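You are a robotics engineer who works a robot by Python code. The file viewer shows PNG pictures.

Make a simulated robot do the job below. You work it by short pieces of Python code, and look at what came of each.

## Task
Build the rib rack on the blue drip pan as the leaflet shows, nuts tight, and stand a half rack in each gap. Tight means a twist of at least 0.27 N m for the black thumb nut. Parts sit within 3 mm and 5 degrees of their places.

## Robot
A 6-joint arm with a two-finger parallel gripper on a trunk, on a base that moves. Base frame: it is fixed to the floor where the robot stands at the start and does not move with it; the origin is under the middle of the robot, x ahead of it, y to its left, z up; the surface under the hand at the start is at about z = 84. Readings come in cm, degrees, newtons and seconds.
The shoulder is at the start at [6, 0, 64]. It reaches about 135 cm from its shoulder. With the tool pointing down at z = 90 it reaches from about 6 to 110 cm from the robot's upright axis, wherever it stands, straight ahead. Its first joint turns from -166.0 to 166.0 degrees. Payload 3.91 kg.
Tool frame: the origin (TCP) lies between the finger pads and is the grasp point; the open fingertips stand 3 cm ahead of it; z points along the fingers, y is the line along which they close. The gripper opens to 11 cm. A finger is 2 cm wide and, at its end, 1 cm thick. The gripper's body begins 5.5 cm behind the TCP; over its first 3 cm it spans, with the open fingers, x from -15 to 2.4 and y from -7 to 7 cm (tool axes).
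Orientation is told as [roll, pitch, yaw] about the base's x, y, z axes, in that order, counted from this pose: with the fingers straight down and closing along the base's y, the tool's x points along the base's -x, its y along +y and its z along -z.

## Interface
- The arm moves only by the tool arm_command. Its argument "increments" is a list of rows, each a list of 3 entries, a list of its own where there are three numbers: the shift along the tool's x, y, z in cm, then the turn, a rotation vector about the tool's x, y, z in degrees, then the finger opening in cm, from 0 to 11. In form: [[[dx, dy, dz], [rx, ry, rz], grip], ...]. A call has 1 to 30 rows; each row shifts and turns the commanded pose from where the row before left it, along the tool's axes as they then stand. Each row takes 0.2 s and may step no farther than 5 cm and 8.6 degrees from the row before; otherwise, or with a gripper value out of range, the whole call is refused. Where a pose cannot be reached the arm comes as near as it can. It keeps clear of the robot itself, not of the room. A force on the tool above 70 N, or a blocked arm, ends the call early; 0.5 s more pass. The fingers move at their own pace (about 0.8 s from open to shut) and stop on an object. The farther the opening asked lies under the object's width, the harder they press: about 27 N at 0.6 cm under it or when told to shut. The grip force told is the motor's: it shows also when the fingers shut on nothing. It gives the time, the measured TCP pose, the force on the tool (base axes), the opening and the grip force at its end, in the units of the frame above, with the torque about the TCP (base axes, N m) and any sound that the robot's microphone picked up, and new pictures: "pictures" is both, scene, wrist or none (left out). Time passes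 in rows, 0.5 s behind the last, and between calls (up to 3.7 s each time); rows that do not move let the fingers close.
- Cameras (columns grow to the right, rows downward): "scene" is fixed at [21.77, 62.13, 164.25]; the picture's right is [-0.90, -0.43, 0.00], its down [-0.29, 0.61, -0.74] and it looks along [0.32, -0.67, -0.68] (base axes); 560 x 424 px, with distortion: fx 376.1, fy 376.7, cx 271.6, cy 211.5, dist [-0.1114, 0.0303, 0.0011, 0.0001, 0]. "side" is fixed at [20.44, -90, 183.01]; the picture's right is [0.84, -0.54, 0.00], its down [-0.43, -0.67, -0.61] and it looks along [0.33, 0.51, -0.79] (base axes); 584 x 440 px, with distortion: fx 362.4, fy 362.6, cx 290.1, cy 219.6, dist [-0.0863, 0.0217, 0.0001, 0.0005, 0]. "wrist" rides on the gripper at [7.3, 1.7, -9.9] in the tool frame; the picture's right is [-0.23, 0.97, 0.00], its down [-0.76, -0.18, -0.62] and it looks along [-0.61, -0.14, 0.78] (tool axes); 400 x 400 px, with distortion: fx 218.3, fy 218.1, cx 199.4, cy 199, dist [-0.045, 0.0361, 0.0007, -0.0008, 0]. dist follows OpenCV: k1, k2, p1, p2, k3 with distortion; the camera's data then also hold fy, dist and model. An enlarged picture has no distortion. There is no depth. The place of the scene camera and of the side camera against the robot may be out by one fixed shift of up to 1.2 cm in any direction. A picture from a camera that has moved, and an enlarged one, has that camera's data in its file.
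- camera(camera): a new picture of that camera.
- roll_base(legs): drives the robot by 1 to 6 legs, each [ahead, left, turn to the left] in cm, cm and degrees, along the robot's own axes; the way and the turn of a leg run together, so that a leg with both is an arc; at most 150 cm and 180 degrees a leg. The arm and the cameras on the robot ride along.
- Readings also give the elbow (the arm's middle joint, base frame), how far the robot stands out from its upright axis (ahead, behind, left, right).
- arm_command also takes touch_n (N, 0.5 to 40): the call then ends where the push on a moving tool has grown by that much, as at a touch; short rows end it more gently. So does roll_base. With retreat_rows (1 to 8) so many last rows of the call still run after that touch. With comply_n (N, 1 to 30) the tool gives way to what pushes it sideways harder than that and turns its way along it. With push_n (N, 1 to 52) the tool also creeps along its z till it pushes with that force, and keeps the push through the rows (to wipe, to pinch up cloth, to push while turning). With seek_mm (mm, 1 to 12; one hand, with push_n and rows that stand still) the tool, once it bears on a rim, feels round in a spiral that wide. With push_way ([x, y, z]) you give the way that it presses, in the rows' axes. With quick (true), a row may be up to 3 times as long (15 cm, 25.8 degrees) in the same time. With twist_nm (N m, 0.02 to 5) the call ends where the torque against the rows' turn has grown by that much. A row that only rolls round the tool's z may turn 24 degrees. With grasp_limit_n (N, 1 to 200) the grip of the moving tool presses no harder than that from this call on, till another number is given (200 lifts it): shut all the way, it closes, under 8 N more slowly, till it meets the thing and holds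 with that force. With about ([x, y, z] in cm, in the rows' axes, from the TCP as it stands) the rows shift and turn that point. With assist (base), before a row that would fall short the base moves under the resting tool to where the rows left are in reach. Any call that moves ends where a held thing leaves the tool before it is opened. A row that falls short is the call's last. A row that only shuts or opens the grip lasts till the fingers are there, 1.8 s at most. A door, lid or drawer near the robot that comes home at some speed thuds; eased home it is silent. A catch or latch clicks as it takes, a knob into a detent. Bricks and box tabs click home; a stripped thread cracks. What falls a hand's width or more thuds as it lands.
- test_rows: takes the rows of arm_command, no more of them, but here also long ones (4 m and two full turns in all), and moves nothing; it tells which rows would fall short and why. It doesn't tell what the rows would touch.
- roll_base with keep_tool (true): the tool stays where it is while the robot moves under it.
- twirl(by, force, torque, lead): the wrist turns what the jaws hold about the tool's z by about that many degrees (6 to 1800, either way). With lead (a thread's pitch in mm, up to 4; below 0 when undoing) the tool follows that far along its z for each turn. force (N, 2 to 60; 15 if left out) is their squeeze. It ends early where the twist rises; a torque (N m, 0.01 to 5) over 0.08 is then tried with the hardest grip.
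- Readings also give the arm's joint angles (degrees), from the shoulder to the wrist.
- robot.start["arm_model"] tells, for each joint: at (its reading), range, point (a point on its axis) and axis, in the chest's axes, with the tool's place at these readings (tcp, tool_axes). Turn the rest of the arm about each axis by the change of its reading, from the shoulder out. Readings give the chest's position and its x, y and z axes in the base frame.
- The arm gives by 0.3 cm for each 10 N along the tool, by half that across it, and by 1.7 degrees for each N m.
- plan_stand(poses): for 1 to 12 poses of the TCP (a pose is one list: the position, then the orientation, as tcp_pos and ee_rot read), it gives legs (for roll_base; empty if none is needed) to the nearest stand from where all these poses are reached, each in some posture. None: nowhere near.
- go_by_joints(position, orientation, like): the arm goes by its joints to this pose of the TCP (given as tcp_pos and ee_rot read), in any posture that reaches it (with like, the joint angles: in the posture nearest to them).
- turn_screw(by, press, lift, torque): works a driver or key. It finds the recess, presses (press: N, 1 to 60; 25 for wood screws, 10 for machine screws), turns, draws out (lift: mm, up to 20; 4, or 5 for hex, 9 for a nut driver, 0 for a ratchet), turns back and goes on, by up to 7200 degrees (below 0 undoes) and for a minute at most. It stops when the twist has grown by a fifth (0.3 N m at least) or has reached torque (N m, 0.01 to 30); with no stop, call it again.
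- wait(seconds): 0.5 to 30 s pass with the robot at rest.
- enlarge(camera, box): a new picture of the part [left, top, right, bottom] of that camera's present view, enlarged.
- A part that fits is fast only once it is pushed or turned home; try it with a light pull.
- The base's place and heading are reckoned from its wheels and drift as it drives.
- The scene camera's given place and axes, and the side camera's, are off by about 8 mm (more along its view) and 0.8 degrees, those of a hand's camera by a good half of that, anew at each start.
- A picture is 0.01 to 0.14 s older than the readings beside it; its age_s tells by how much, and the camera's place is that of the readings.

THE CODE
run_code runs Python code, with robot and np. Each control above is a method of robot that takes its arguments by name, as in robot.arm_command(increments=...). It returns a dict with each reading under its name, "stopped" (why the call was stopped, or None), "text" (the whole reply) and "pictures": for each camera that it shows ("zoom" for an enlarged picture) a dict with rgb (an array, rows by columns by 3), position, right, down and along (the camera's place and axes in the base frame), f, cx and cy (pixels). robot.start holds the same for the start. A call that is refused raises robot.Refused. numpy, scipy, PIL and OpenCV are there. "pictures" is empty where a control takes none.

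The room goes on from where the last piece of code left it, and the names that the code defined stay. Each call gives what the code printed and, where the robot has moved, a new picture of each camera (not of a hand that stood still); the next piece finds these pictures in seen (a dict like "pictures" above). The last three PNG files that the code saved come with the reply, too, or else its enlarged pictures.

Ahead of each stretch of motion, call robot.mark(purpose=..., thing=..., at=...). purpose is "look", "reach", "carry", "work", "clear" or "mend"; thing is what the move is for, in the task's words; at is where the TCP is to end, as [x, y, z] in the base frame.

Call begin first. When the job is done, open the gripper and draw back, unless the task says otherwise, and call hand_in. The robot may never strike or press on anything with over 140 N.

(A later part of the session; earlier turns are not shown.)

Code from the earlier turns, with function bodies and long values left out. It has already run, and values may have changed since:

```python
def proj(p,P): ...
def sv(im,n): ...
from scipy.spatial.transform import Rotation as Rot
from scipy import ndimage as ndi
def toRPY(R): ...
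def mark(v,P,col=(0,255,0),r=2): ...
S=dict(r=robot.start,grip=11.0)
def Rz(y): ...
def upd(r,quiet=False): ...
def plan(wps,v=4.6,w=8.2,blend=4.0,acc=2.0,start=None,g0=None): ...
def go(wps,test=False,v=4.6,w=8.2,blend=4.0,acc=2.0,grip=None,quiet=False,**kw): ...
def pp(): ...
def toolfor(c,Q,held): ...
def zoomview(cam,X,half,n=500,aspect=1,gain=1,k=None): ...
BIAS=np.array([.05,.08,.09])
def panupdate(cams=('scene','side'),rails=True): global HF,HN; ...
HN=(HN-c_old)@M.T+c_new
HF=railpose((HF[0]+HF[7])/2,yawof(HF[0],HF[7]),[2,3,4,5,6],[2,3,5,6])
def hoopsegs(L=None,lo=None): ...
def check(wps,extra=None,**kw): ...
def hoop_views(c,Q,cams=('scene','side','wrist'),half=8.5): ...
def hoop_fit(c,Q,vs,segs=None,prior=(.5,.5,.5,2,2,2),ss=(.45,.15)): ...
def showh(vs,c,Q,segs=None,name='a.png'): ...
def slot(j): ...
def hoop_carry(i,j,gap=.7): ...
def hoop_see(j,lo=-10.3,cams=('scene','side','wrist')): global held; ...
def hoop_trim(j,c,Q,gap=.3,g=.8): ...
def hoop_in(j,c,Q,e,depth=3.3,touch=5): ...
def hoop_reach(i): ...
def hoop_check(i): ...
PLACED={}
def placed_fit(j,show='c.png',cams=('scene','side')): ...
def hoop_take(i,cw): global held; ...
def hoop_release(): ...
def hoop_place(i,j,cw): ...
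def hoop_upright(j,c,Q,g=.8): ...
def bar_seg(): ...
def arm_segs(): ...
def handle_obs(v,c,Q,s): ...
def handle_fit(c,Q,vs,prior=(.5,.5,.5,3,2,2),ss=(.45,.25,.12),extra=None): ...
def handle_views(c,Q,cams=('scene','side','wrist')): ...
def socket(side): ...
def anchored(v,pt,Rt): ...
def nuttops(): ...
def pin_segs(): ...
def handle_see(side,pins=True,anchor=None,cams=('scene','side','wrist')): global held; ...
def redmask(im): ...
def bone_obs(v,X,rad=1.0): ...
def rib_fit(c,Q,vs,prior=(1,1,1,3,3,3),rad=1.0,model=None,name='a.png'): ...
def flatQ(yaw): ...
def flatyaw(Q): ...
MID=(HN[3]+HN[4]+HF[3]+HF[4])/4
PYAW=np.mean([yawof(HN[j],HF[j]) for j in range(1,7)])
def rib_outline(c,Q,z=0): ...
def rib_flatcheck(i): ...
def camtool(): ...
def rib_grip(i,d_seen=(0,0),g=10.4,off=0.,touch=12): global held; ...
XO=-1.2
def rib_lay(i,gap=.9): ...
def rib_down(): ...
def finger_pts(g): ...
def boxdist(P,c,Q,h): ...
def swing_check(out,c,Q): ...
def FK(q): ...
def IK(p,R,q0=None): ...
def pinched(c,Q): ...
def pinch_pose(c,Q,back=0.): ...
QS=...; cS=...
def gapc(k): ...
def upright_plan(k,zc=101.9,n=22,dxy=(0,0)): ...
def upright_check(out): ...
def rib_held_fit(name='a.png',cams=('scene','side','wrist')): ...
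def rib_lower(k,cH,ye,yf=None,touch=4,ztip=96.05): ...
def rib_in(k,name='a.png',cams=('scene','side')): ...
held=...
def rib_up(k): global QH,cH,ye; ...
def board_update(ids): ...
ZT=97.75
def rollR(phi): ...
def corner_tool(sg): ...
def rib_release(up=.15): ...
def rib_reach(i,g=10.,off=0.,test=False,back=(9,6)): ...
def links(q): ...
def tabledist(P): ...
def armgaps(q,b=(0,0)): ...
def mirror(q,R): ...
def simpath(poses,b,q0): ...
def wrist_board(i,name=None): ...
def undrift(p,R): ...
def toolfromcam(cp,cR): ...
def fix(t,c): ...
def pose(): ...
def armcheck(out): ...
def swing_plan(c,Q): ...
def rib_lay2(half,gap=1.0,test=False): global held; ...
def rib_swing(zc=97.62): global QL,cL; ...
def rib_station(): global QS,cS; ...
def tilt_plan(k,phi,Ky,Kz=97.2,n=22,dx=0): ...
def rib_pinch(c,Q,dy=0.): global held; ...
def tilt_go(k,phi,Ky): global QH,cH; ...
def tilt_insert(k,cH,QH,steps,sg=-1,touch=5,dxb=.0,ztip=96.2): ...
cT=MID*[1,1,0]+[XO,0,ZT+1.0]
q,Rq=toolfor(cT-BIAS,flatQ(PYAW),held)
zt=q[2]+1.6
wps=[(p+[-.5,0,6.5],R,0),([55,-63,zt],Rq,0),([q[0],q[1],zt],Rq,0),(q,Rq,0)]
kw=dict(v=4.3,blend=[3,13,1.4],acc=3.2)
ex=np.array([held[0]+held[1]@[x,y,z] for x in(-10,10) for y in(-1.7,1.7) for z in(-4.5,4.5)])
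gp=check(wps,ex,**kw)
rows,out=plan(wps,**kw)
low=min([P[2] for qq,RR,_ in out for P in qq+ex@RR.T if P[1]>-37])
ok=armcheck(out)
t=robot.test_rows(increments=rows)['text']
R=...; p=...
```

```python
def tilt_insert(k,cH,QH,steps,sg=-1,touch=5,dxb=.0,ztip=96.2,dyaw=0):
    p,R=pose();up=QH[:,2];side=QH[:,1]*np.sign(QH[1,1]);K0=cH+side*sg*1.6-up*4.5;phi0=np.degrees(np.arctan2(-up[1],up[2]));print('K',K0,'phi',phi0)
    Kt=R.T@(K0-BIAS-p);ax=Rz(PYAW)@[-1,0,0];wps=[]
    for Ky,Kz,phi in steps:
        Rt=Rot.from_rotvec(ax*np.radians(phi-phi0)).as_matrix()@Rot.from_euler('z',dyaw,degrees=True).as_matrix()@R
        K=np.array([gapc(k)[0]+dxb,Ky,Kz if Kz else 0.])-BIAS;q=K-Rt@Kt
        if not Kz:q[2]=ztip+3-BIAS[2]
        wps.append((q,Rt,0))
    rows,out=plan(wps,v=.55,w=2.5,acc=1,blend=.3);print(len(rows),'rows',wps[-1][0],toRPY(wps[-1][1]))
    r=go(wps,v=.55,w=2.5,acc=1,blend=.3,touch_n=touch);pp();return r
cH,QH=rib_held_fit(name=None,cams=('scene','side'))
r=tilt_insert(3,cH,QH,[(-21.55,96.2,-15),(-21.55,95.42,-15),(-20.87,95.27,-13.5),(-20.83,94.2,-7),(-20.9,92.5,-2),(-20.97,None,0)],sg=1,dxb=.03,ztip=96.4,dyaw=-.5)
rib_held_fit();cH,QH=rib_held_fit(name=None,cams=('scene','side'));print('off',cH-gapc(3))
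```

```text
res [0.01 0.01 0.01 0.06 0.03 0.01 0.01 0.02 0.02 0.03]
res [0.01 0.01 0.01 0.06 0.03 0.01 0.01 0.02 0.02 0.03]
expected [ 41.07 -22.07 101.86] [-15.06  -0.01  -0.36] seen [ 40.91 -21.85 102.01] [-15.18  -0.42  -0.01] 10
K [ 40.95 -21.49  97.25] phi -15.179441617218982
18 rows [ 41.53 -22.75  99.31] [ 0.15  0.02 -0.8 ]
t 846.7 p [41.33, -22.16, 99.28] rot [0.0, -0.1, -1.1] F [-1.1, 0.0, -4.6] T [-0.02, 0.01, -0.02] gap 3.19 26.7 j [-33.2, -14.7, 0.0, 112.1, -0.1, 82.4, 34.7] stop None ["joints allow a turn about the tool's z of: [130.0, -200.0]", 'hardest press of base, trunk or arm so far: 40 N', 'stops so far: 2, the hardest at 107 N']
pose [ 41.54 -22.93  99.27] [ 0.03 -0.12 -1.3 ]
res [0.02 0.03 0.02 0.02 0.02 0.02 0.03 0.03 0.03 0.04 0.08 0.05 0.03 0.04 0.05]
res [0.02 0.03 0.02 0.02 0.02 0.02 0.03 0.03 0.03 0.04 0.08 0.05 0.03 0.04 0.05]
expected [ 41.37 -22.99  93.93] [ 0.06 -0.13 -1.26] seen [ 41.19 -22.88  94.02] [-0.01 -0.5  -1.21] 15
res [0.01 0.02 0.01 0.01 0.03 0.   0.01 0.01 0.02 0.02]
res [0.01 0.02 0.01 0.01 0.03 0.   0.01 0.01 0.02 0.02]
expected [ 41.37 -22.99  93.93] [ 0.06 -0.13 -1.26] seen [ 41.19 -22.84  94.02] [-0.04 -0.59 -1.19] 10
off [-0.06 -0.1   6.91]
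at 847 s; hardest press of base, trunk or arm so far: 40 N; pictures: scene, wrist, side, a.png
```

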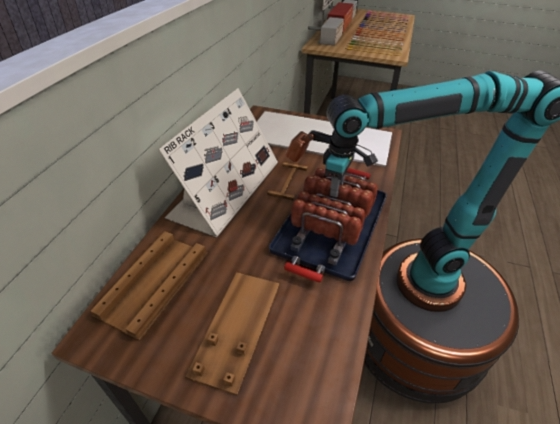

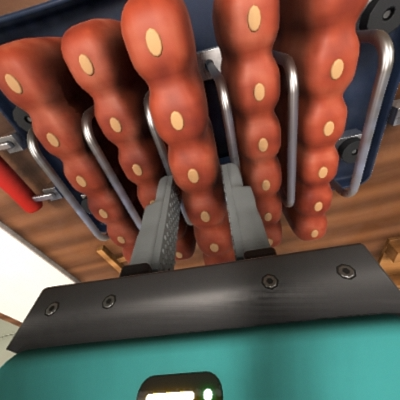

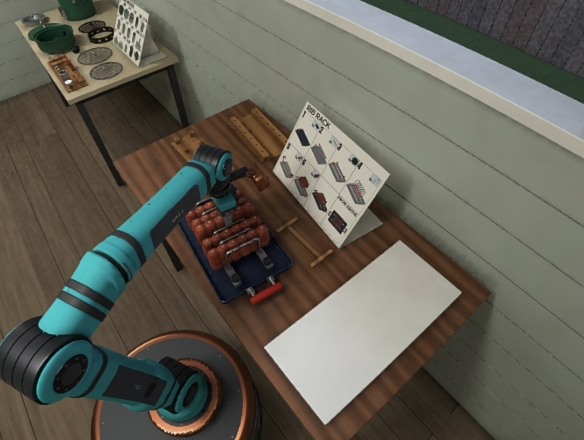

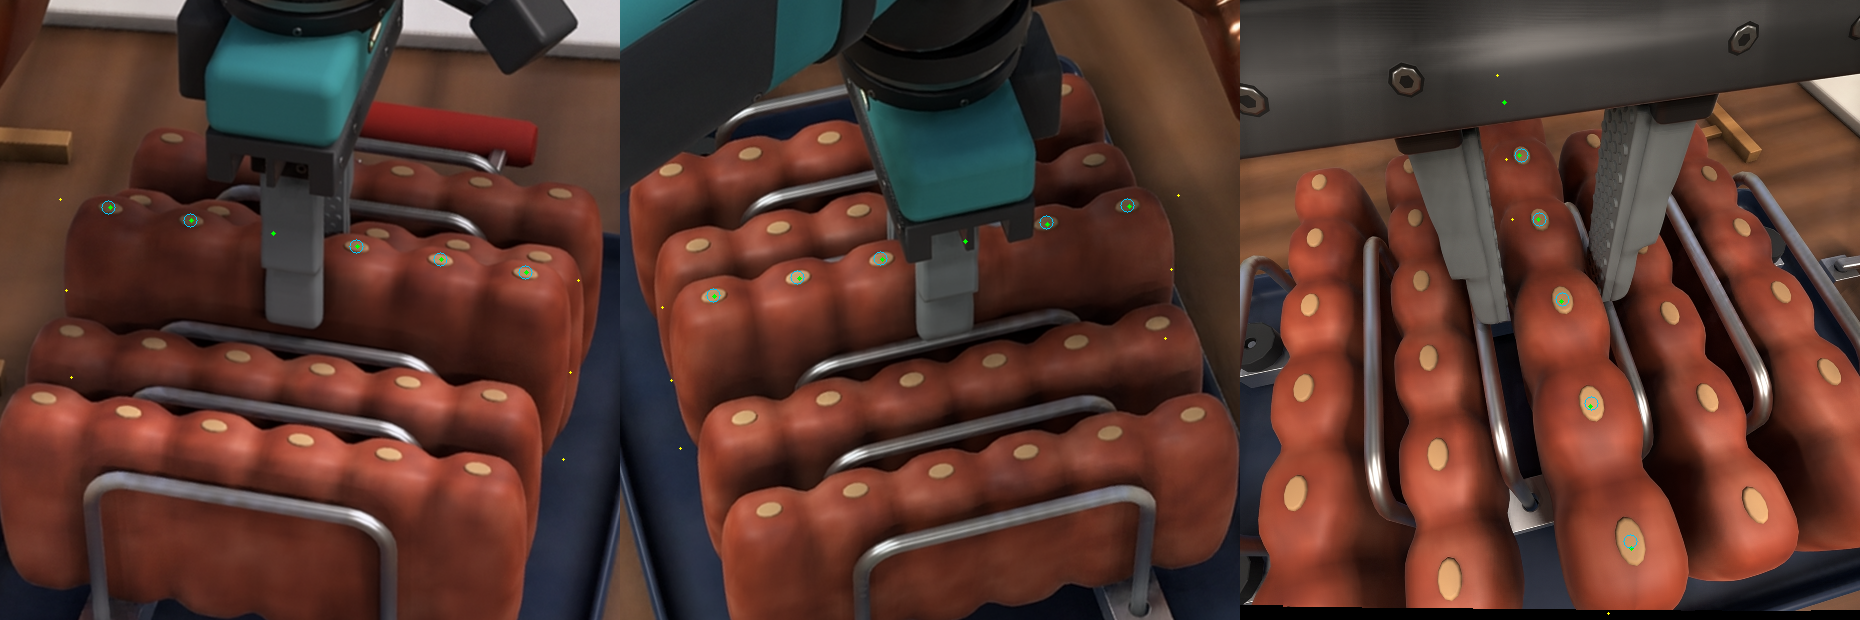

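```python
rib_release(0.);rib_in(3);FILLED=[1,2,3,4,5]
for k in(1,2,4,5):rib_in(k,name=None)
```

```text
t 847.2 p [41.35, -22.15, 99.29] rot [0.0, 0.0, -1.1] F [-0.6, -0.7, 0.3] T [0.01, -0.03, 0.02] gap 3.68 0.1 j [-33.2, -14.6, 0.0, 112.1, -0.1, 82.4, 34.7] stop None ['mean force: [-0.08, -0.03, -1.4]', "joints allow a turn about the tool's z of: [130.0, -200.0]", 'hardest press of base, trunk or arm so far: 40 N', 'stops so far: 2, the hardest at 107 N']
res [0.01 0.01 0.   0.   0.01 0.01 0.   0.   0.02 0.02]
res [0.01 0.01 0.   0.   0.01 0.01 0.   0.   0.02 0.02]
rib 3 top-centre off [ 0.04 -0.27  0.02] [ 0.01  0.02 -0.95] 10
res [0.   0.   0.   0.01 0.01 0.02 0.   0.01 0.01 0.11]
res [0.   0.   0.   0.01 0.01 0.02 0.   0.01 0.01 0.11]
rib 1 top-centre off [ 0.05 -0.15  0.  ] [ 0.    0.03 -1.32] 10
res [0.02 0.01 0.   0.01 0.01 0.01 0.02 0.01 0.01 0.02]
res [0.02 0.01 0.   0.01 0.01 0.01 0.02 0.01 0.01 0.02]
rib 2 top-centre off [0.17 0.13 0.01] [-0.    0.01 -0.75] 10
res [0.02 0.   0.01 0.01 0.01 0.03 0.01 0.01 0.01 0.01 0.01]
res [0.02 0.   0.01 0.01 0.01 0.03 0.01 0.01 0.01 0.01 0.01]
rib 4 top-centre off [-0.06  0.18  0.01] [-0.    0.04 -0.54] 11
res [0.01 0.01 0.01 0.03 0.   0.   0.01 0.01 0.01 0.02]
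res [0.01 0.01 0.01 0.03 0.   0.   0.01 0.01 0.01 0.02]
rib 5 top-centre off [-0.17  0.13  0.01] [-0.    0.01 -1.15] 10
at 847 s; hardest press of base, trunk or arm so far: 40 N; pictures: scene, wrist, side, a.png
```

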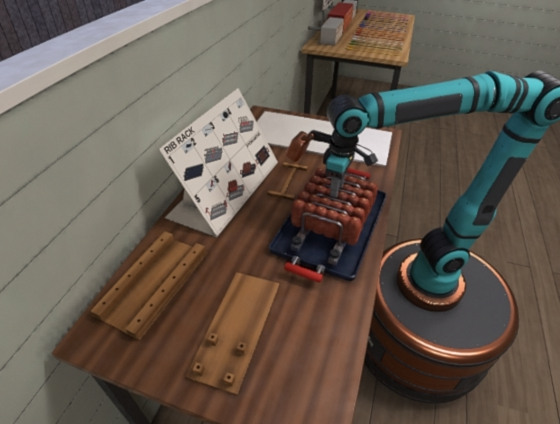

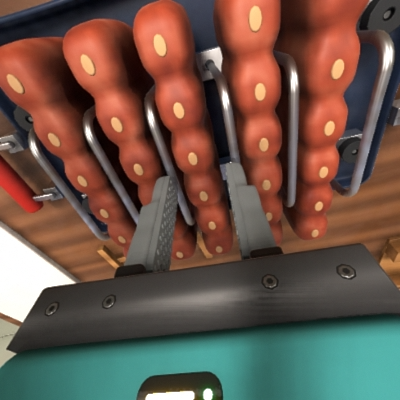

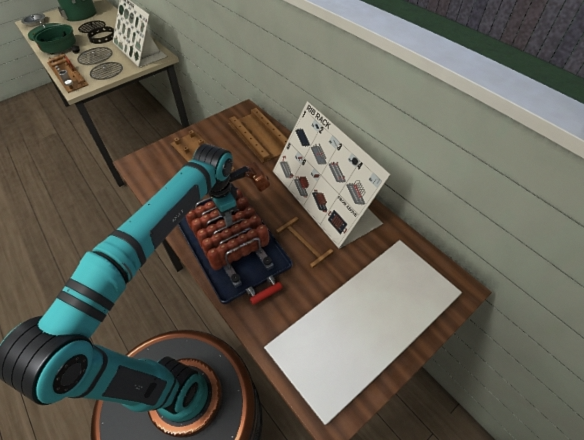

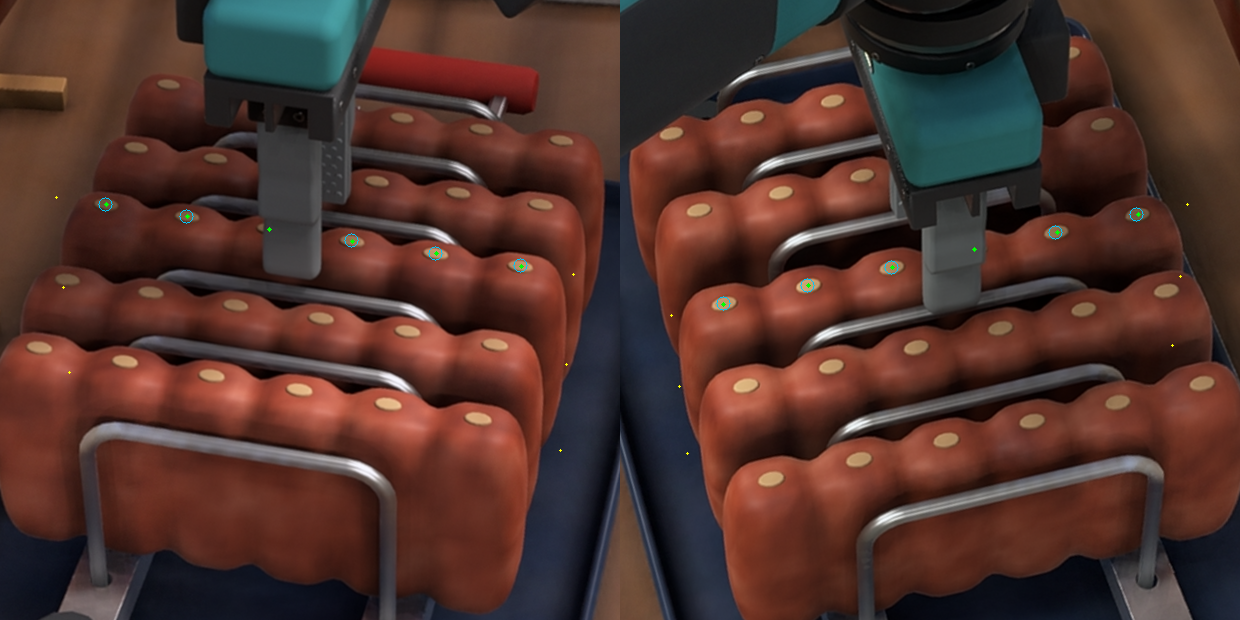

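```python
panupdate(rails=False);print([gapc(k)[:2] for k in range(1,6)])
def bar_y(j):
    c,Q=slot(j);out=[]
    for cam in('scene','side'):
        v=zoomview(cam,c+[0,0,8.4],6,n=620);best=[]
        segs=hoopsegs(lo=-8)[:1] if False else None
        # colourless ridge of the bar, sampled across y at bar height
        ys=np.arange(-1.0,1.01,.02);xs=np.arange(-3.8,3.81,.2);f=ndi.gaussian_filter(v['rgb'].astype(float),(.7,.7,0));cen=[]
        for x in xs:
            P=c+[0,0,8.36]+np.outer(ys,Q[:,1])+Q[:,0]*x;uv=np.array([proj(v,p_) for p_ in P])
            col=np.stack([ndi.map_coordinates(f[...,k],[uv[:,1],uv[:,0]],order=1) for k in range(3)],1)
            m=(col[:,2]/(col[:,0]+1)>.62)&(col.mean(1)>38)
            if .55<m.sum()*.02<1.05 and not m[0] and not m[-1]:cen.append((ys[m].mean(),m.sum()*.02))
        out.append((cam,len(cen),np.round(np.median(cen,0),2) if cen else None))
    print('hoop',j,out)
for j in range(1,7):bar_y(j)
for j in(1,6):placed_fit(j,show=None)
rib_in(3,name='a.png')
```

```text
Traceback (most recent call last):
  File "code139", line 1, in <module>
    panupdate(rails=False);print([gapc(k)[:2] for k in range(1,6)])
    ~~~~~~~~~^^^^^^^^^^^^^
  File "code39", line 12, in panupdate
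    s=least_squares(lambda x:np.r_[((T(x,A)-B)/.02).ravel(),x/.3],np.zeros(3),loss='cauchy');print('pan moved',s.x,len(A),np.abs(s.fun[:-3]).max()*.02)
  File "code39", line 12, in <lambda>
    s=least_squares(lambda x:np.r_[((T(x,A)-B)/.02).ravel(),x/.3],np.zeros(3),loss='cauchy');print('pan moved',s.x,len(A),np.abs(s.fun[:-3]).max()*.02)
                                     ~^^^^^
  File "code39", line 11, in T
    a=np.radians(x[2]);M=np.array([[np.cos(a),-np.sin(a)],[np.sin(a),np.cos(a)]]);return (P-c0)@M.T+c0+x[:2]
                                                                                          ~^~~
ValueError: operands could not be broadcast together with shapes (0,) (2,)
at 847 s; hardest press of base, trunk or arm so far: 40 N; pictures: 3800_zoom.png, 3801_zoom.png, 3802_zoom.png
```

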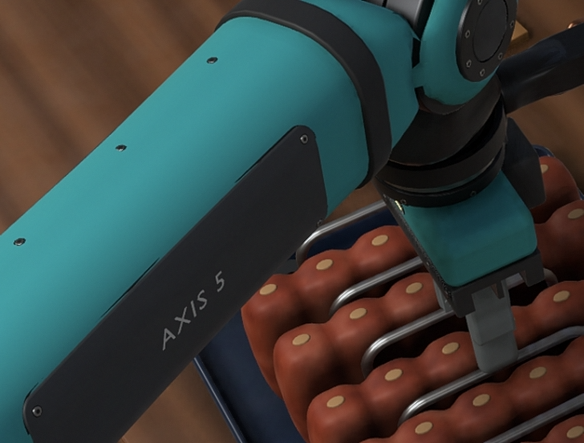

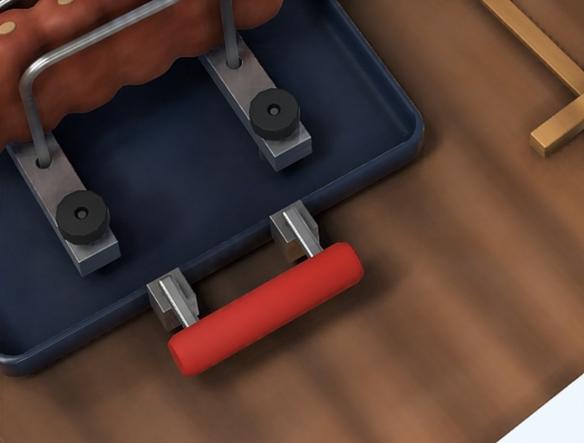

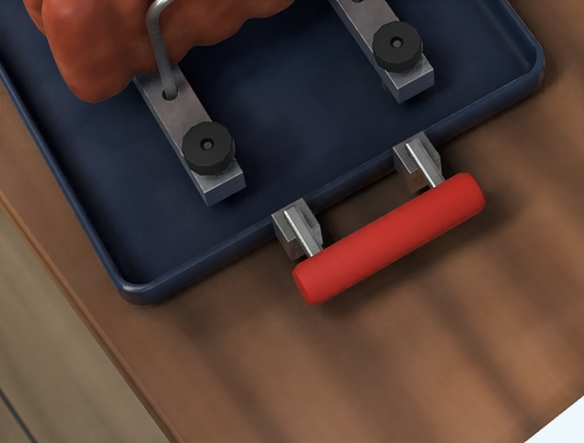

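```python
def bar_y(j):
    c,Q=slot(j);out=[]
    for cam in('scene','side'):
        v=zoomview(cam,c+[0,0,8.4],6,n=620)
        ys=np.arange(-1.1,1.11,.02);xs=np.arange(-3.8,3.81,.2);f=ndi.gaussian_filter(v['rgb'].astype(float),(.7,.7,0));cen=[]
        for x in xs:
            P=c+[0,0,8.36]+np.outer(ys,Q[:,1])+Q[:,0]*x;uv=np.array([proj(v,p_) for p_ in P])
            col=np.stack([ndi.map_coordinates(f[...,k],[uv[:,1],uv[:,0]],order=1) for k in range(3)],1)
            m=(col[:,2]/(col[:,0]+1)>.62)&(col.mean(1)>38)
            if .55<m.sum()*.02<1.25 and not m[0] and not m[-1]:cen.append((ys[m].mean(),m.sum()*.02))
        out.append((cam,len(cen),np.round(np.median(cen,0),2) if cen else None))
    print('hoop',j,out)
for j in range(1,7):bar_y(j)
for j in(1,6):placed_fit(j,show=None)
vs=[zoomview('scene',np.array([41.4,-7,87.]),9,n=800),zoomview('side',np.array([41.1,-38.5,87.]),9,n=800)]
for v in vs:
    for H in(HN,HF):
        for j in(1,6):mark(v,[H[j]+[.42*np.cos(a),.42*np.sin(a),0] for a in np.arange(0,6.28,.5)],(0,255,0),1)
        for j in(0,7):mark(v,[H[j]+[0,0,z] for z in(0,1.4)],(255,255,0),2)
sv(np.hstack([v['rgb'] for v in vs]),'a.png')
```

```text
hoop 1 [('scene', 39, array([0.59, 0.9 ])), ('side', 18, array([0.58, 0.84]))]
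hoop 2 [('scene', 39, array([-0.03,  0.76])), ('side', 19, array([0.13, 0.62]))]
hoop 3 [('scene', 27, array([0.29, 0.72])), ('side', 23, array([0.4 , 0.76]))]
hoop 4 [('scene', 18, array([-0.15,  0.71])), ('side', 27, array([0.04, 0.6 ]))]
hoop 5 [('scene', 17, array([-0.17,  0.74])), ('side', 39, array([-0.01,  0.68]))]
hoop 6 [('scene', 20, array([-0.12,  0.74])), ('side', 39, array([0.01, 0.74]))]
placed 1 [ 41.43 -11.42  95.44] [-3.05 -0.02 -0.68] top off [0.08 0.57 8.33]
placed 6 [ 41.13 -33.5   95.48] [-0.49  0.02 -1.02] top off [-0.01 -0.01  8.37]
at 847 s; hardest press of base, trunk or arm so far: 40 N; pictures: a.png
```

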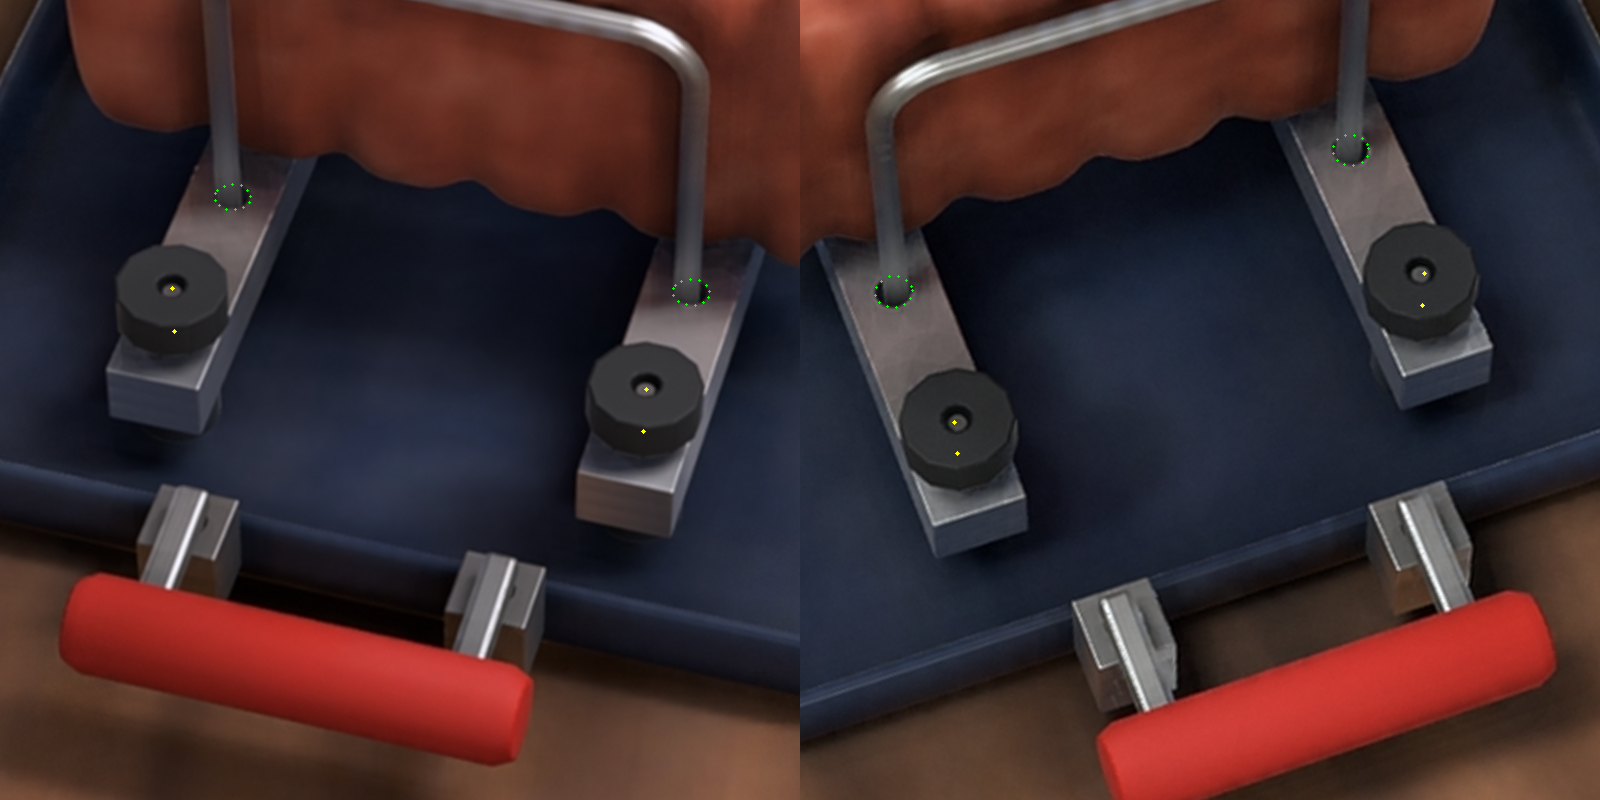

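```python
p,R=pose();pp();q=np.array([41.5,-7.9,97.9])
wps=[(p+[0,0,2.0],R,3.7),([q[0],q[1],p[2]+2.0],R,3.7),(q,R,3.7)];kw=dict(v=2.6,blend=[1.6,1.5],acc=2.2)
rows,out=plan(wps,**kw);gp=check(wps,**kw);ok=armcheck(out)
d=[min(boxdist(qq+finger_pts(3.7)@RR.T,np.array([41.3,-22.65,91.6]),np.eye(3),np.array([10.3,11.55,4.5]))) for qq,RR,_ in out];print('finger gap to rack',np.array(d))
t=robot.test_rows(increments=rows)['text'];print(t)
if ok and min(gp[:2])>5 and min(d)>.25 and 'every row' in t:
    robot.mark(purpose='mend',thing='leaning outer hoop',at=[float(q[0]),float(q[1]),float(q[2])])
    r=go(wps,**kw);pp();a,A=camtool();print('cam tool',a)
    placed_fit(1,show=None)
    g=S['r']['finger_gap']/2;tip=[a+A@[x,s*y,3] for s in(1,-1) for y in(g,g+1) for x in(-1,1)]
    vs=[zoomview(cam,a+[0,-1,-2.5],5,n=620) for cam in('scene','side','wrist')]
    for v in vs:mark(v,tip,(0,255,0),2);mark(v,[PLACED[1][0]+PLACED[1][1]@[x,0,0] for x in(-4,-2,0,2,4)],(255,255,0),2)
    sv(np.hstack([v['rgb'] for v in vs]),'a.png')
```

```text
pose [ 41.56 -22.91  99.29] [ 0.02 -0.05 -1.3 ]
11 rows; leaflet gap 21.5 wall gap 37.4 hand low 103.4
arm gaps (table, rack, fore table, fore rack, leaflet) [23.07 24.54 34.55 19.29 38.67] joints end [-46.65  -4.92 105.13   0.07  79.78  47.93] j4max 111.7
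finger gap to rack [0.71 1.83 2.18 2.18 2.18 2.18 2.18 2.15 0.95 0.33 0.33]
every row is in reach
t 849.9 p [41.2, -7.06, 97.82] rot [-0.1, 0.0, -1.1] F [0.2, -0.6, -0.7] T [-0.03, 0.01, 0.0] gap 3.68 0.1 j [-46.6, -5.0, 0.0, 105.0, -0.1, 79.9, 48.1] stop None ["joints allow a turn about the tool's z of: [120.0, -220.0]", 'hardest press of base, trunk or arm so far: 40 N', 'stops so far: 2, the hardest at 107 N']
pose [41.54 -7.82 97.8 ] [-0.09 -0.   -1.37]
cam tool [41.57 -7.88 97.77]
placed 1 [ 41.43 -11.43  95.44] [-3.06  0.03 -0.63] top off [0.08 0.56 8.33]
at 850 s; hardest press of base, trunk or arm so far: 40 N; pictures: scene, wrist, side, a.png
```

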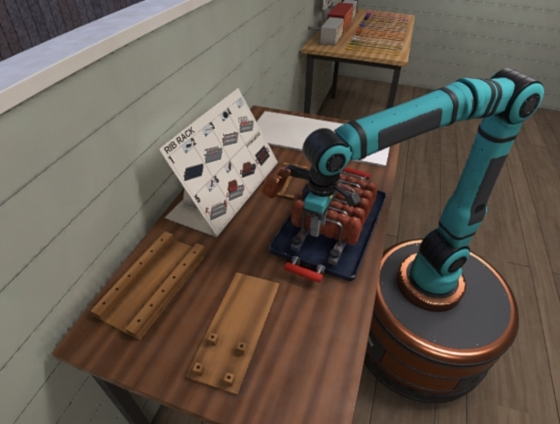

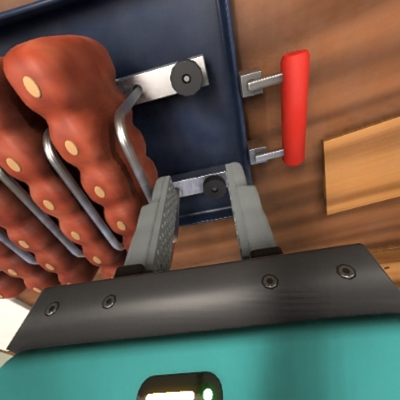

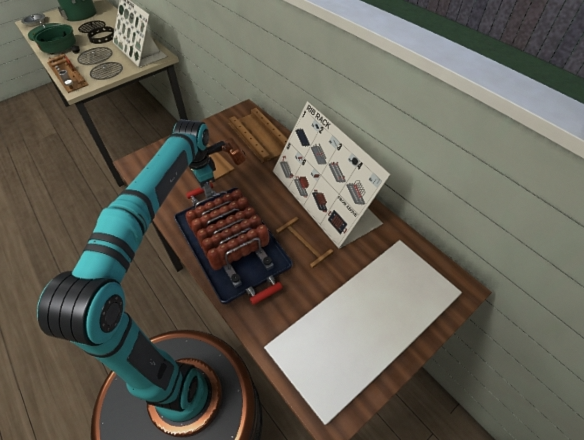

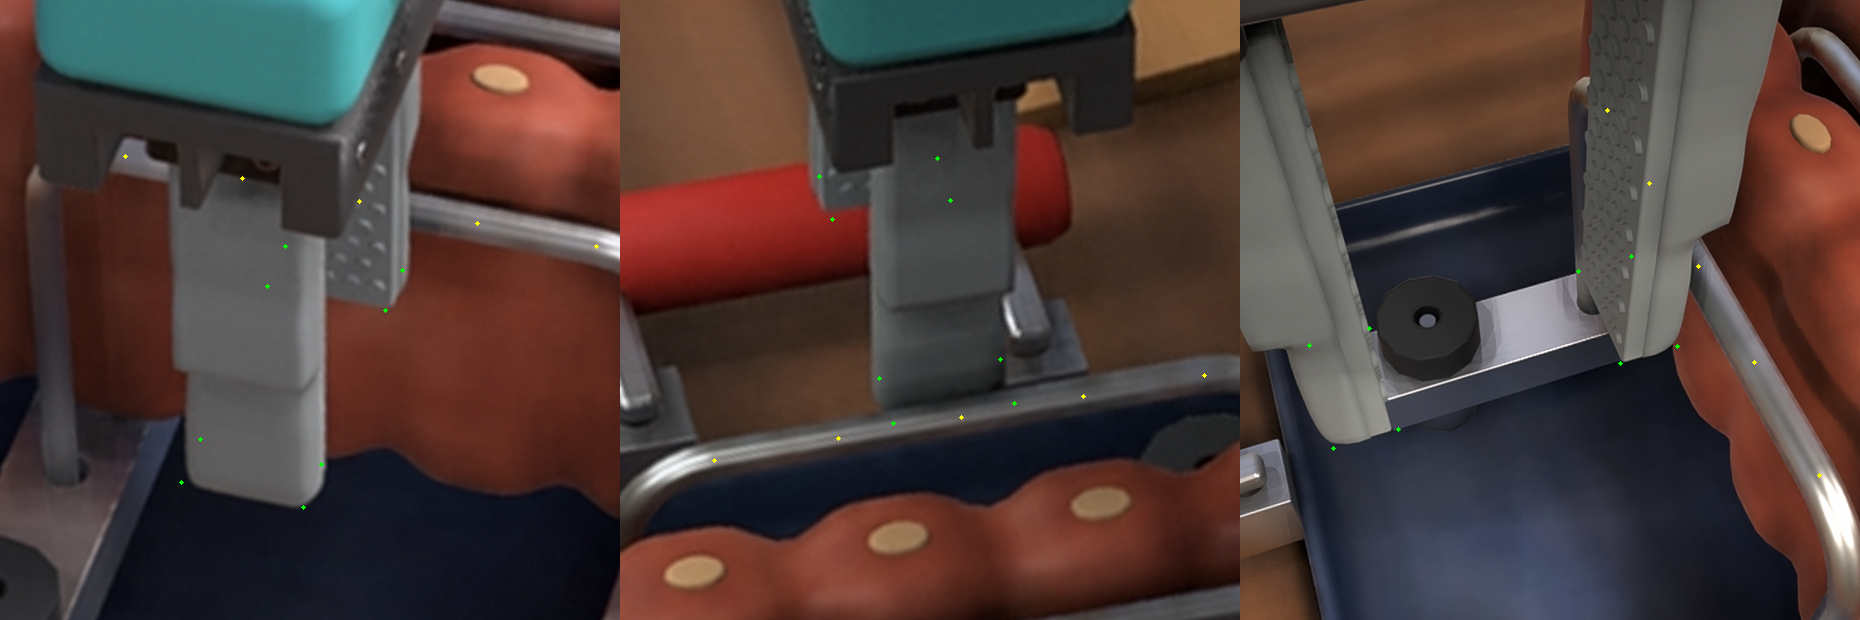

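```python
p,R=pose();robot.mark(purpose='mend',thing='leaning outer hoop',at=[float(x) for x in p])
upd(robot.arm_command(increments=[[[0,0,0],[0,0,0],g] for g in(4.3,4.8,5.15,5.5,5.85)]));S['grip']=5.85
bar_y(1);placed_fit(1,show='a.png');rib_in(1,name=None)
```

```text
t 851.4 p [41.36, -7.09, 97.66] rot [-0.3, 0.1, -1.1] F [0.6, 0.2, -0.4] T [0.0, 0.01, 0.04] gap 5.86 0.0 j [-46.5, -4.9, 0.0, 104.9, -0.1, 80.1, 48.1] stop None ['mean force: [-0.12, 0.03, -0.15]', "joints allow a turn about the tool's z of: [120.0, -220.0]", 'hardest press of base, trunk or arm so far: 40 N', 'stops so far: 2, the hardest at 107 N']
hoop 1 [('scene', 13, array([-0.11,  0.86])), ('side', 18, array([-0.01,  0.72]))]
placed 1 [ 41.42 -12.11  95.46] [ 0.44 -0.02 -0.62] top off [ 0.07 -0.12  8.35]
res [0.01 0.01 0.01 0.01 0.01 0.   0.   0.   0.01 0.02]
res [0.01 0.01 0.01 0.01 0.01 0.   0.   0.   0.01 0.02]
rib 1 top-centre off [ 0.03 -0.14  0.  ] [ 0.    0.01 -1.18] 10
at 851 s; hardest press of base, trunk or arm so far: 40 N; pictures: scene, wrist, side, a.png
```

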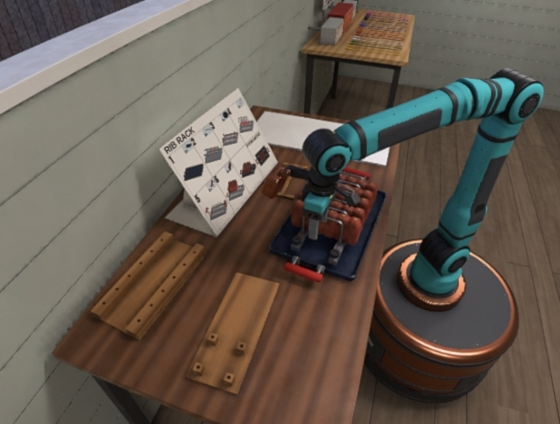

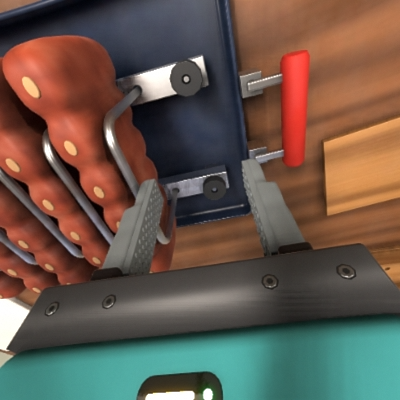

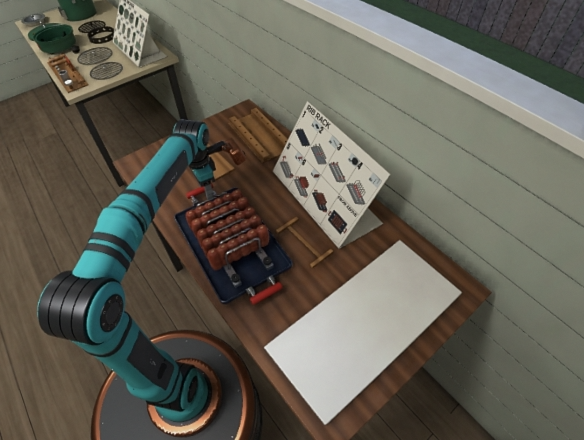

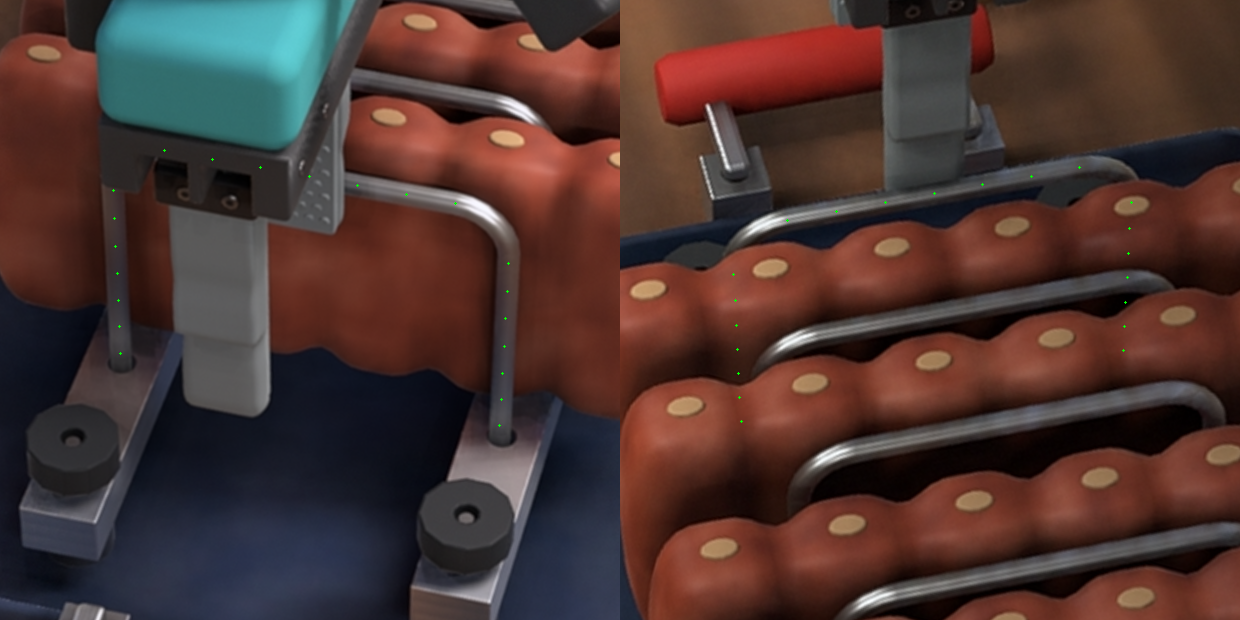

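```python
p,R=pose();q=np.array([27.,-9,113]);wps=[(p+[0,1.6,2.6],R,5.85),(p+[-2,1.8,8],R,8),(q,R,11)];kw=dict(v=3.6,blend=[1.2,4],acc=2.6)
rows,out=plan(wps,**kw);gp=check(wps,**kw);ok=armcheck(out);t=robot.test_rows(increments=rows)['text'];print(t)
if ok and 'every row' in t:
    robot.mark(purpose='clear',thing='rib rack',at=[float(x) for x in q])
    r=go(wps,**kw);pp()
for k in range(1,6):rib_in(k,name=None)
for j in range(1,7):bar_y(j)
for j in(1,6):placed_fit(j,show=None)
vs=[zoomview(cam,np.array([41.25,-22.7,89.]),24,n=900) for cam in('scene','side')];sv(np.hstack([v['rgb'] for v in vs]),'a.png')
v=zoomview('scene',np.array([77,-24,97.]),20,n=1000);v2=zoomview('side',np.array([77,-24,97.]),20,n=1000);sv(np.hstack([v['rgb'],v2['rgb']]),'b.png')
```

```text
10 rows; leaflet gap 21.5 wall gap 37.1 hand low 103.6
arm gaps (table, rack, fore table, fore rack, leaflet) [22.88 24.28 34.79 19.63 38.56] joints end [-59.31 -13.36  96.97   0.09  96.72  60.57] j4max 104.4
every row is in reach
t 853.7 p [26.4, -8.68, 113.16] rot [-0.1, 0.1, -1.2] F [0.1, 0.3, 0.2] T [0.03, 0.04, 0.04] gap 10.93 0.1 j [-59.4, -13.7, 0.0, 96.8, -0.1, 97.0, 61.0] stop None ["joints allow a turn about the tool's z of: [110.0, -230.0]", 'hardest press of base, trunk or arm so far: 40 N', 'stops so far: 2, the hardest at 107 N']
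pose [ 26.73  -9.28 113.24] [-0.16  0.06 -1.43]
res [0.02 0.01 0.01 0.01 0.01 0.01 0.01 0.   0.   0.01 0.01 0.03]
res [0.02 0.01 0.01 0.01 0.01 0.01 0.01 0.   0.   0.01 0.01 0.03]
rib 1 top-centre off [ 0.04 -0.14  0.  ] [ 0.    0.03 -1.18] 12
res [0.02 0.01 0.01 0.01 0.   0.01 0.02 0.   0.   0.   0.02 0.03]
res [0.02 0.01 0.01 0.01 0.   0.01 0.02 0.   0.   0.   0.02 0.03]
rib 2 top-centre off [0.17 0.13 0.02] [-0.   -0.   -0.76] 12
res [0.01 0.02 0.01 0.01 0.01 0.01 0.   0.   0.01 0.01 0.02 0.03]
res [0.01 0.02 0.01 0.01 0.01 0.01 0.   0.   0.01 0.01 0.02 0.03]
rib 3 top-centre off [ 0.05 -0.27  0.01] [ 0.01  0.02 -0.93] 12
res [0.01 0.02 0.03 0.02 0.01 0.   0.02 0.01 0.02 0.02 0.02 0.02]
res [0.01 0.02 0.03 0.02 0.01 0.   0.02 0.01 0.02 0.02 0.02 0.02]
rib 4 top-centre off [-0.05  0.18  0.  ] [-0.    0.   -0.56] 12
res [0.01 0.04 0.02 0.03 0.01 0.01 0.   0.01 0.01 0.02 0.03 0.02]
res [0.01 0.04 0.02 0.03 0.01 0.01 0.   0.01 0.01 0.02 0.03 0.02]
rib 5 top-centre off [-0.16  0.14  0.01] [-0.   -0.01 -1.19] 12
hoop 1 [('scene', 39, array([-0.03,  0.9 ])), ('side', 30, array([0.04, 0.7 ]))]
hoop 2 [('scene', 39, array([-0.05,  0.76])), ('side', 39, array([0.13, 0.64]))]
hoop 3 [('scene', 39, array([0.29, 0.7 ])), ('side', 39, array([0.41, 0.76]))]
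hoop 4 [('scene', 39, array([-0.16,  0.7 ])), ('side', 39, array([0.04, 0.64]))]
hoop 5 [('scene', 39, array([-0.14,  0.8 ])), ('side', 39, array([0. , 0.7]))]
hoop 6 [('scene', 35, array([-0.12,  0.8 ])), ('side', 39, array([0.02, 0.74]))]
placed 1 [ 41.41 -12.02  95.45] [ 0.69  0.01 -0.69] top off [ 0.06 -0.04  8.34]
placed 6 [ 41.13 -33.49  95.48] [-0.64  0.04 -0.96] top off [-0.01 -0.01  8.37]
at 854 s; hardest press of base, trunk or arm so far: 40 N; pictures: scene, wrist, side, a.png, b.png
```

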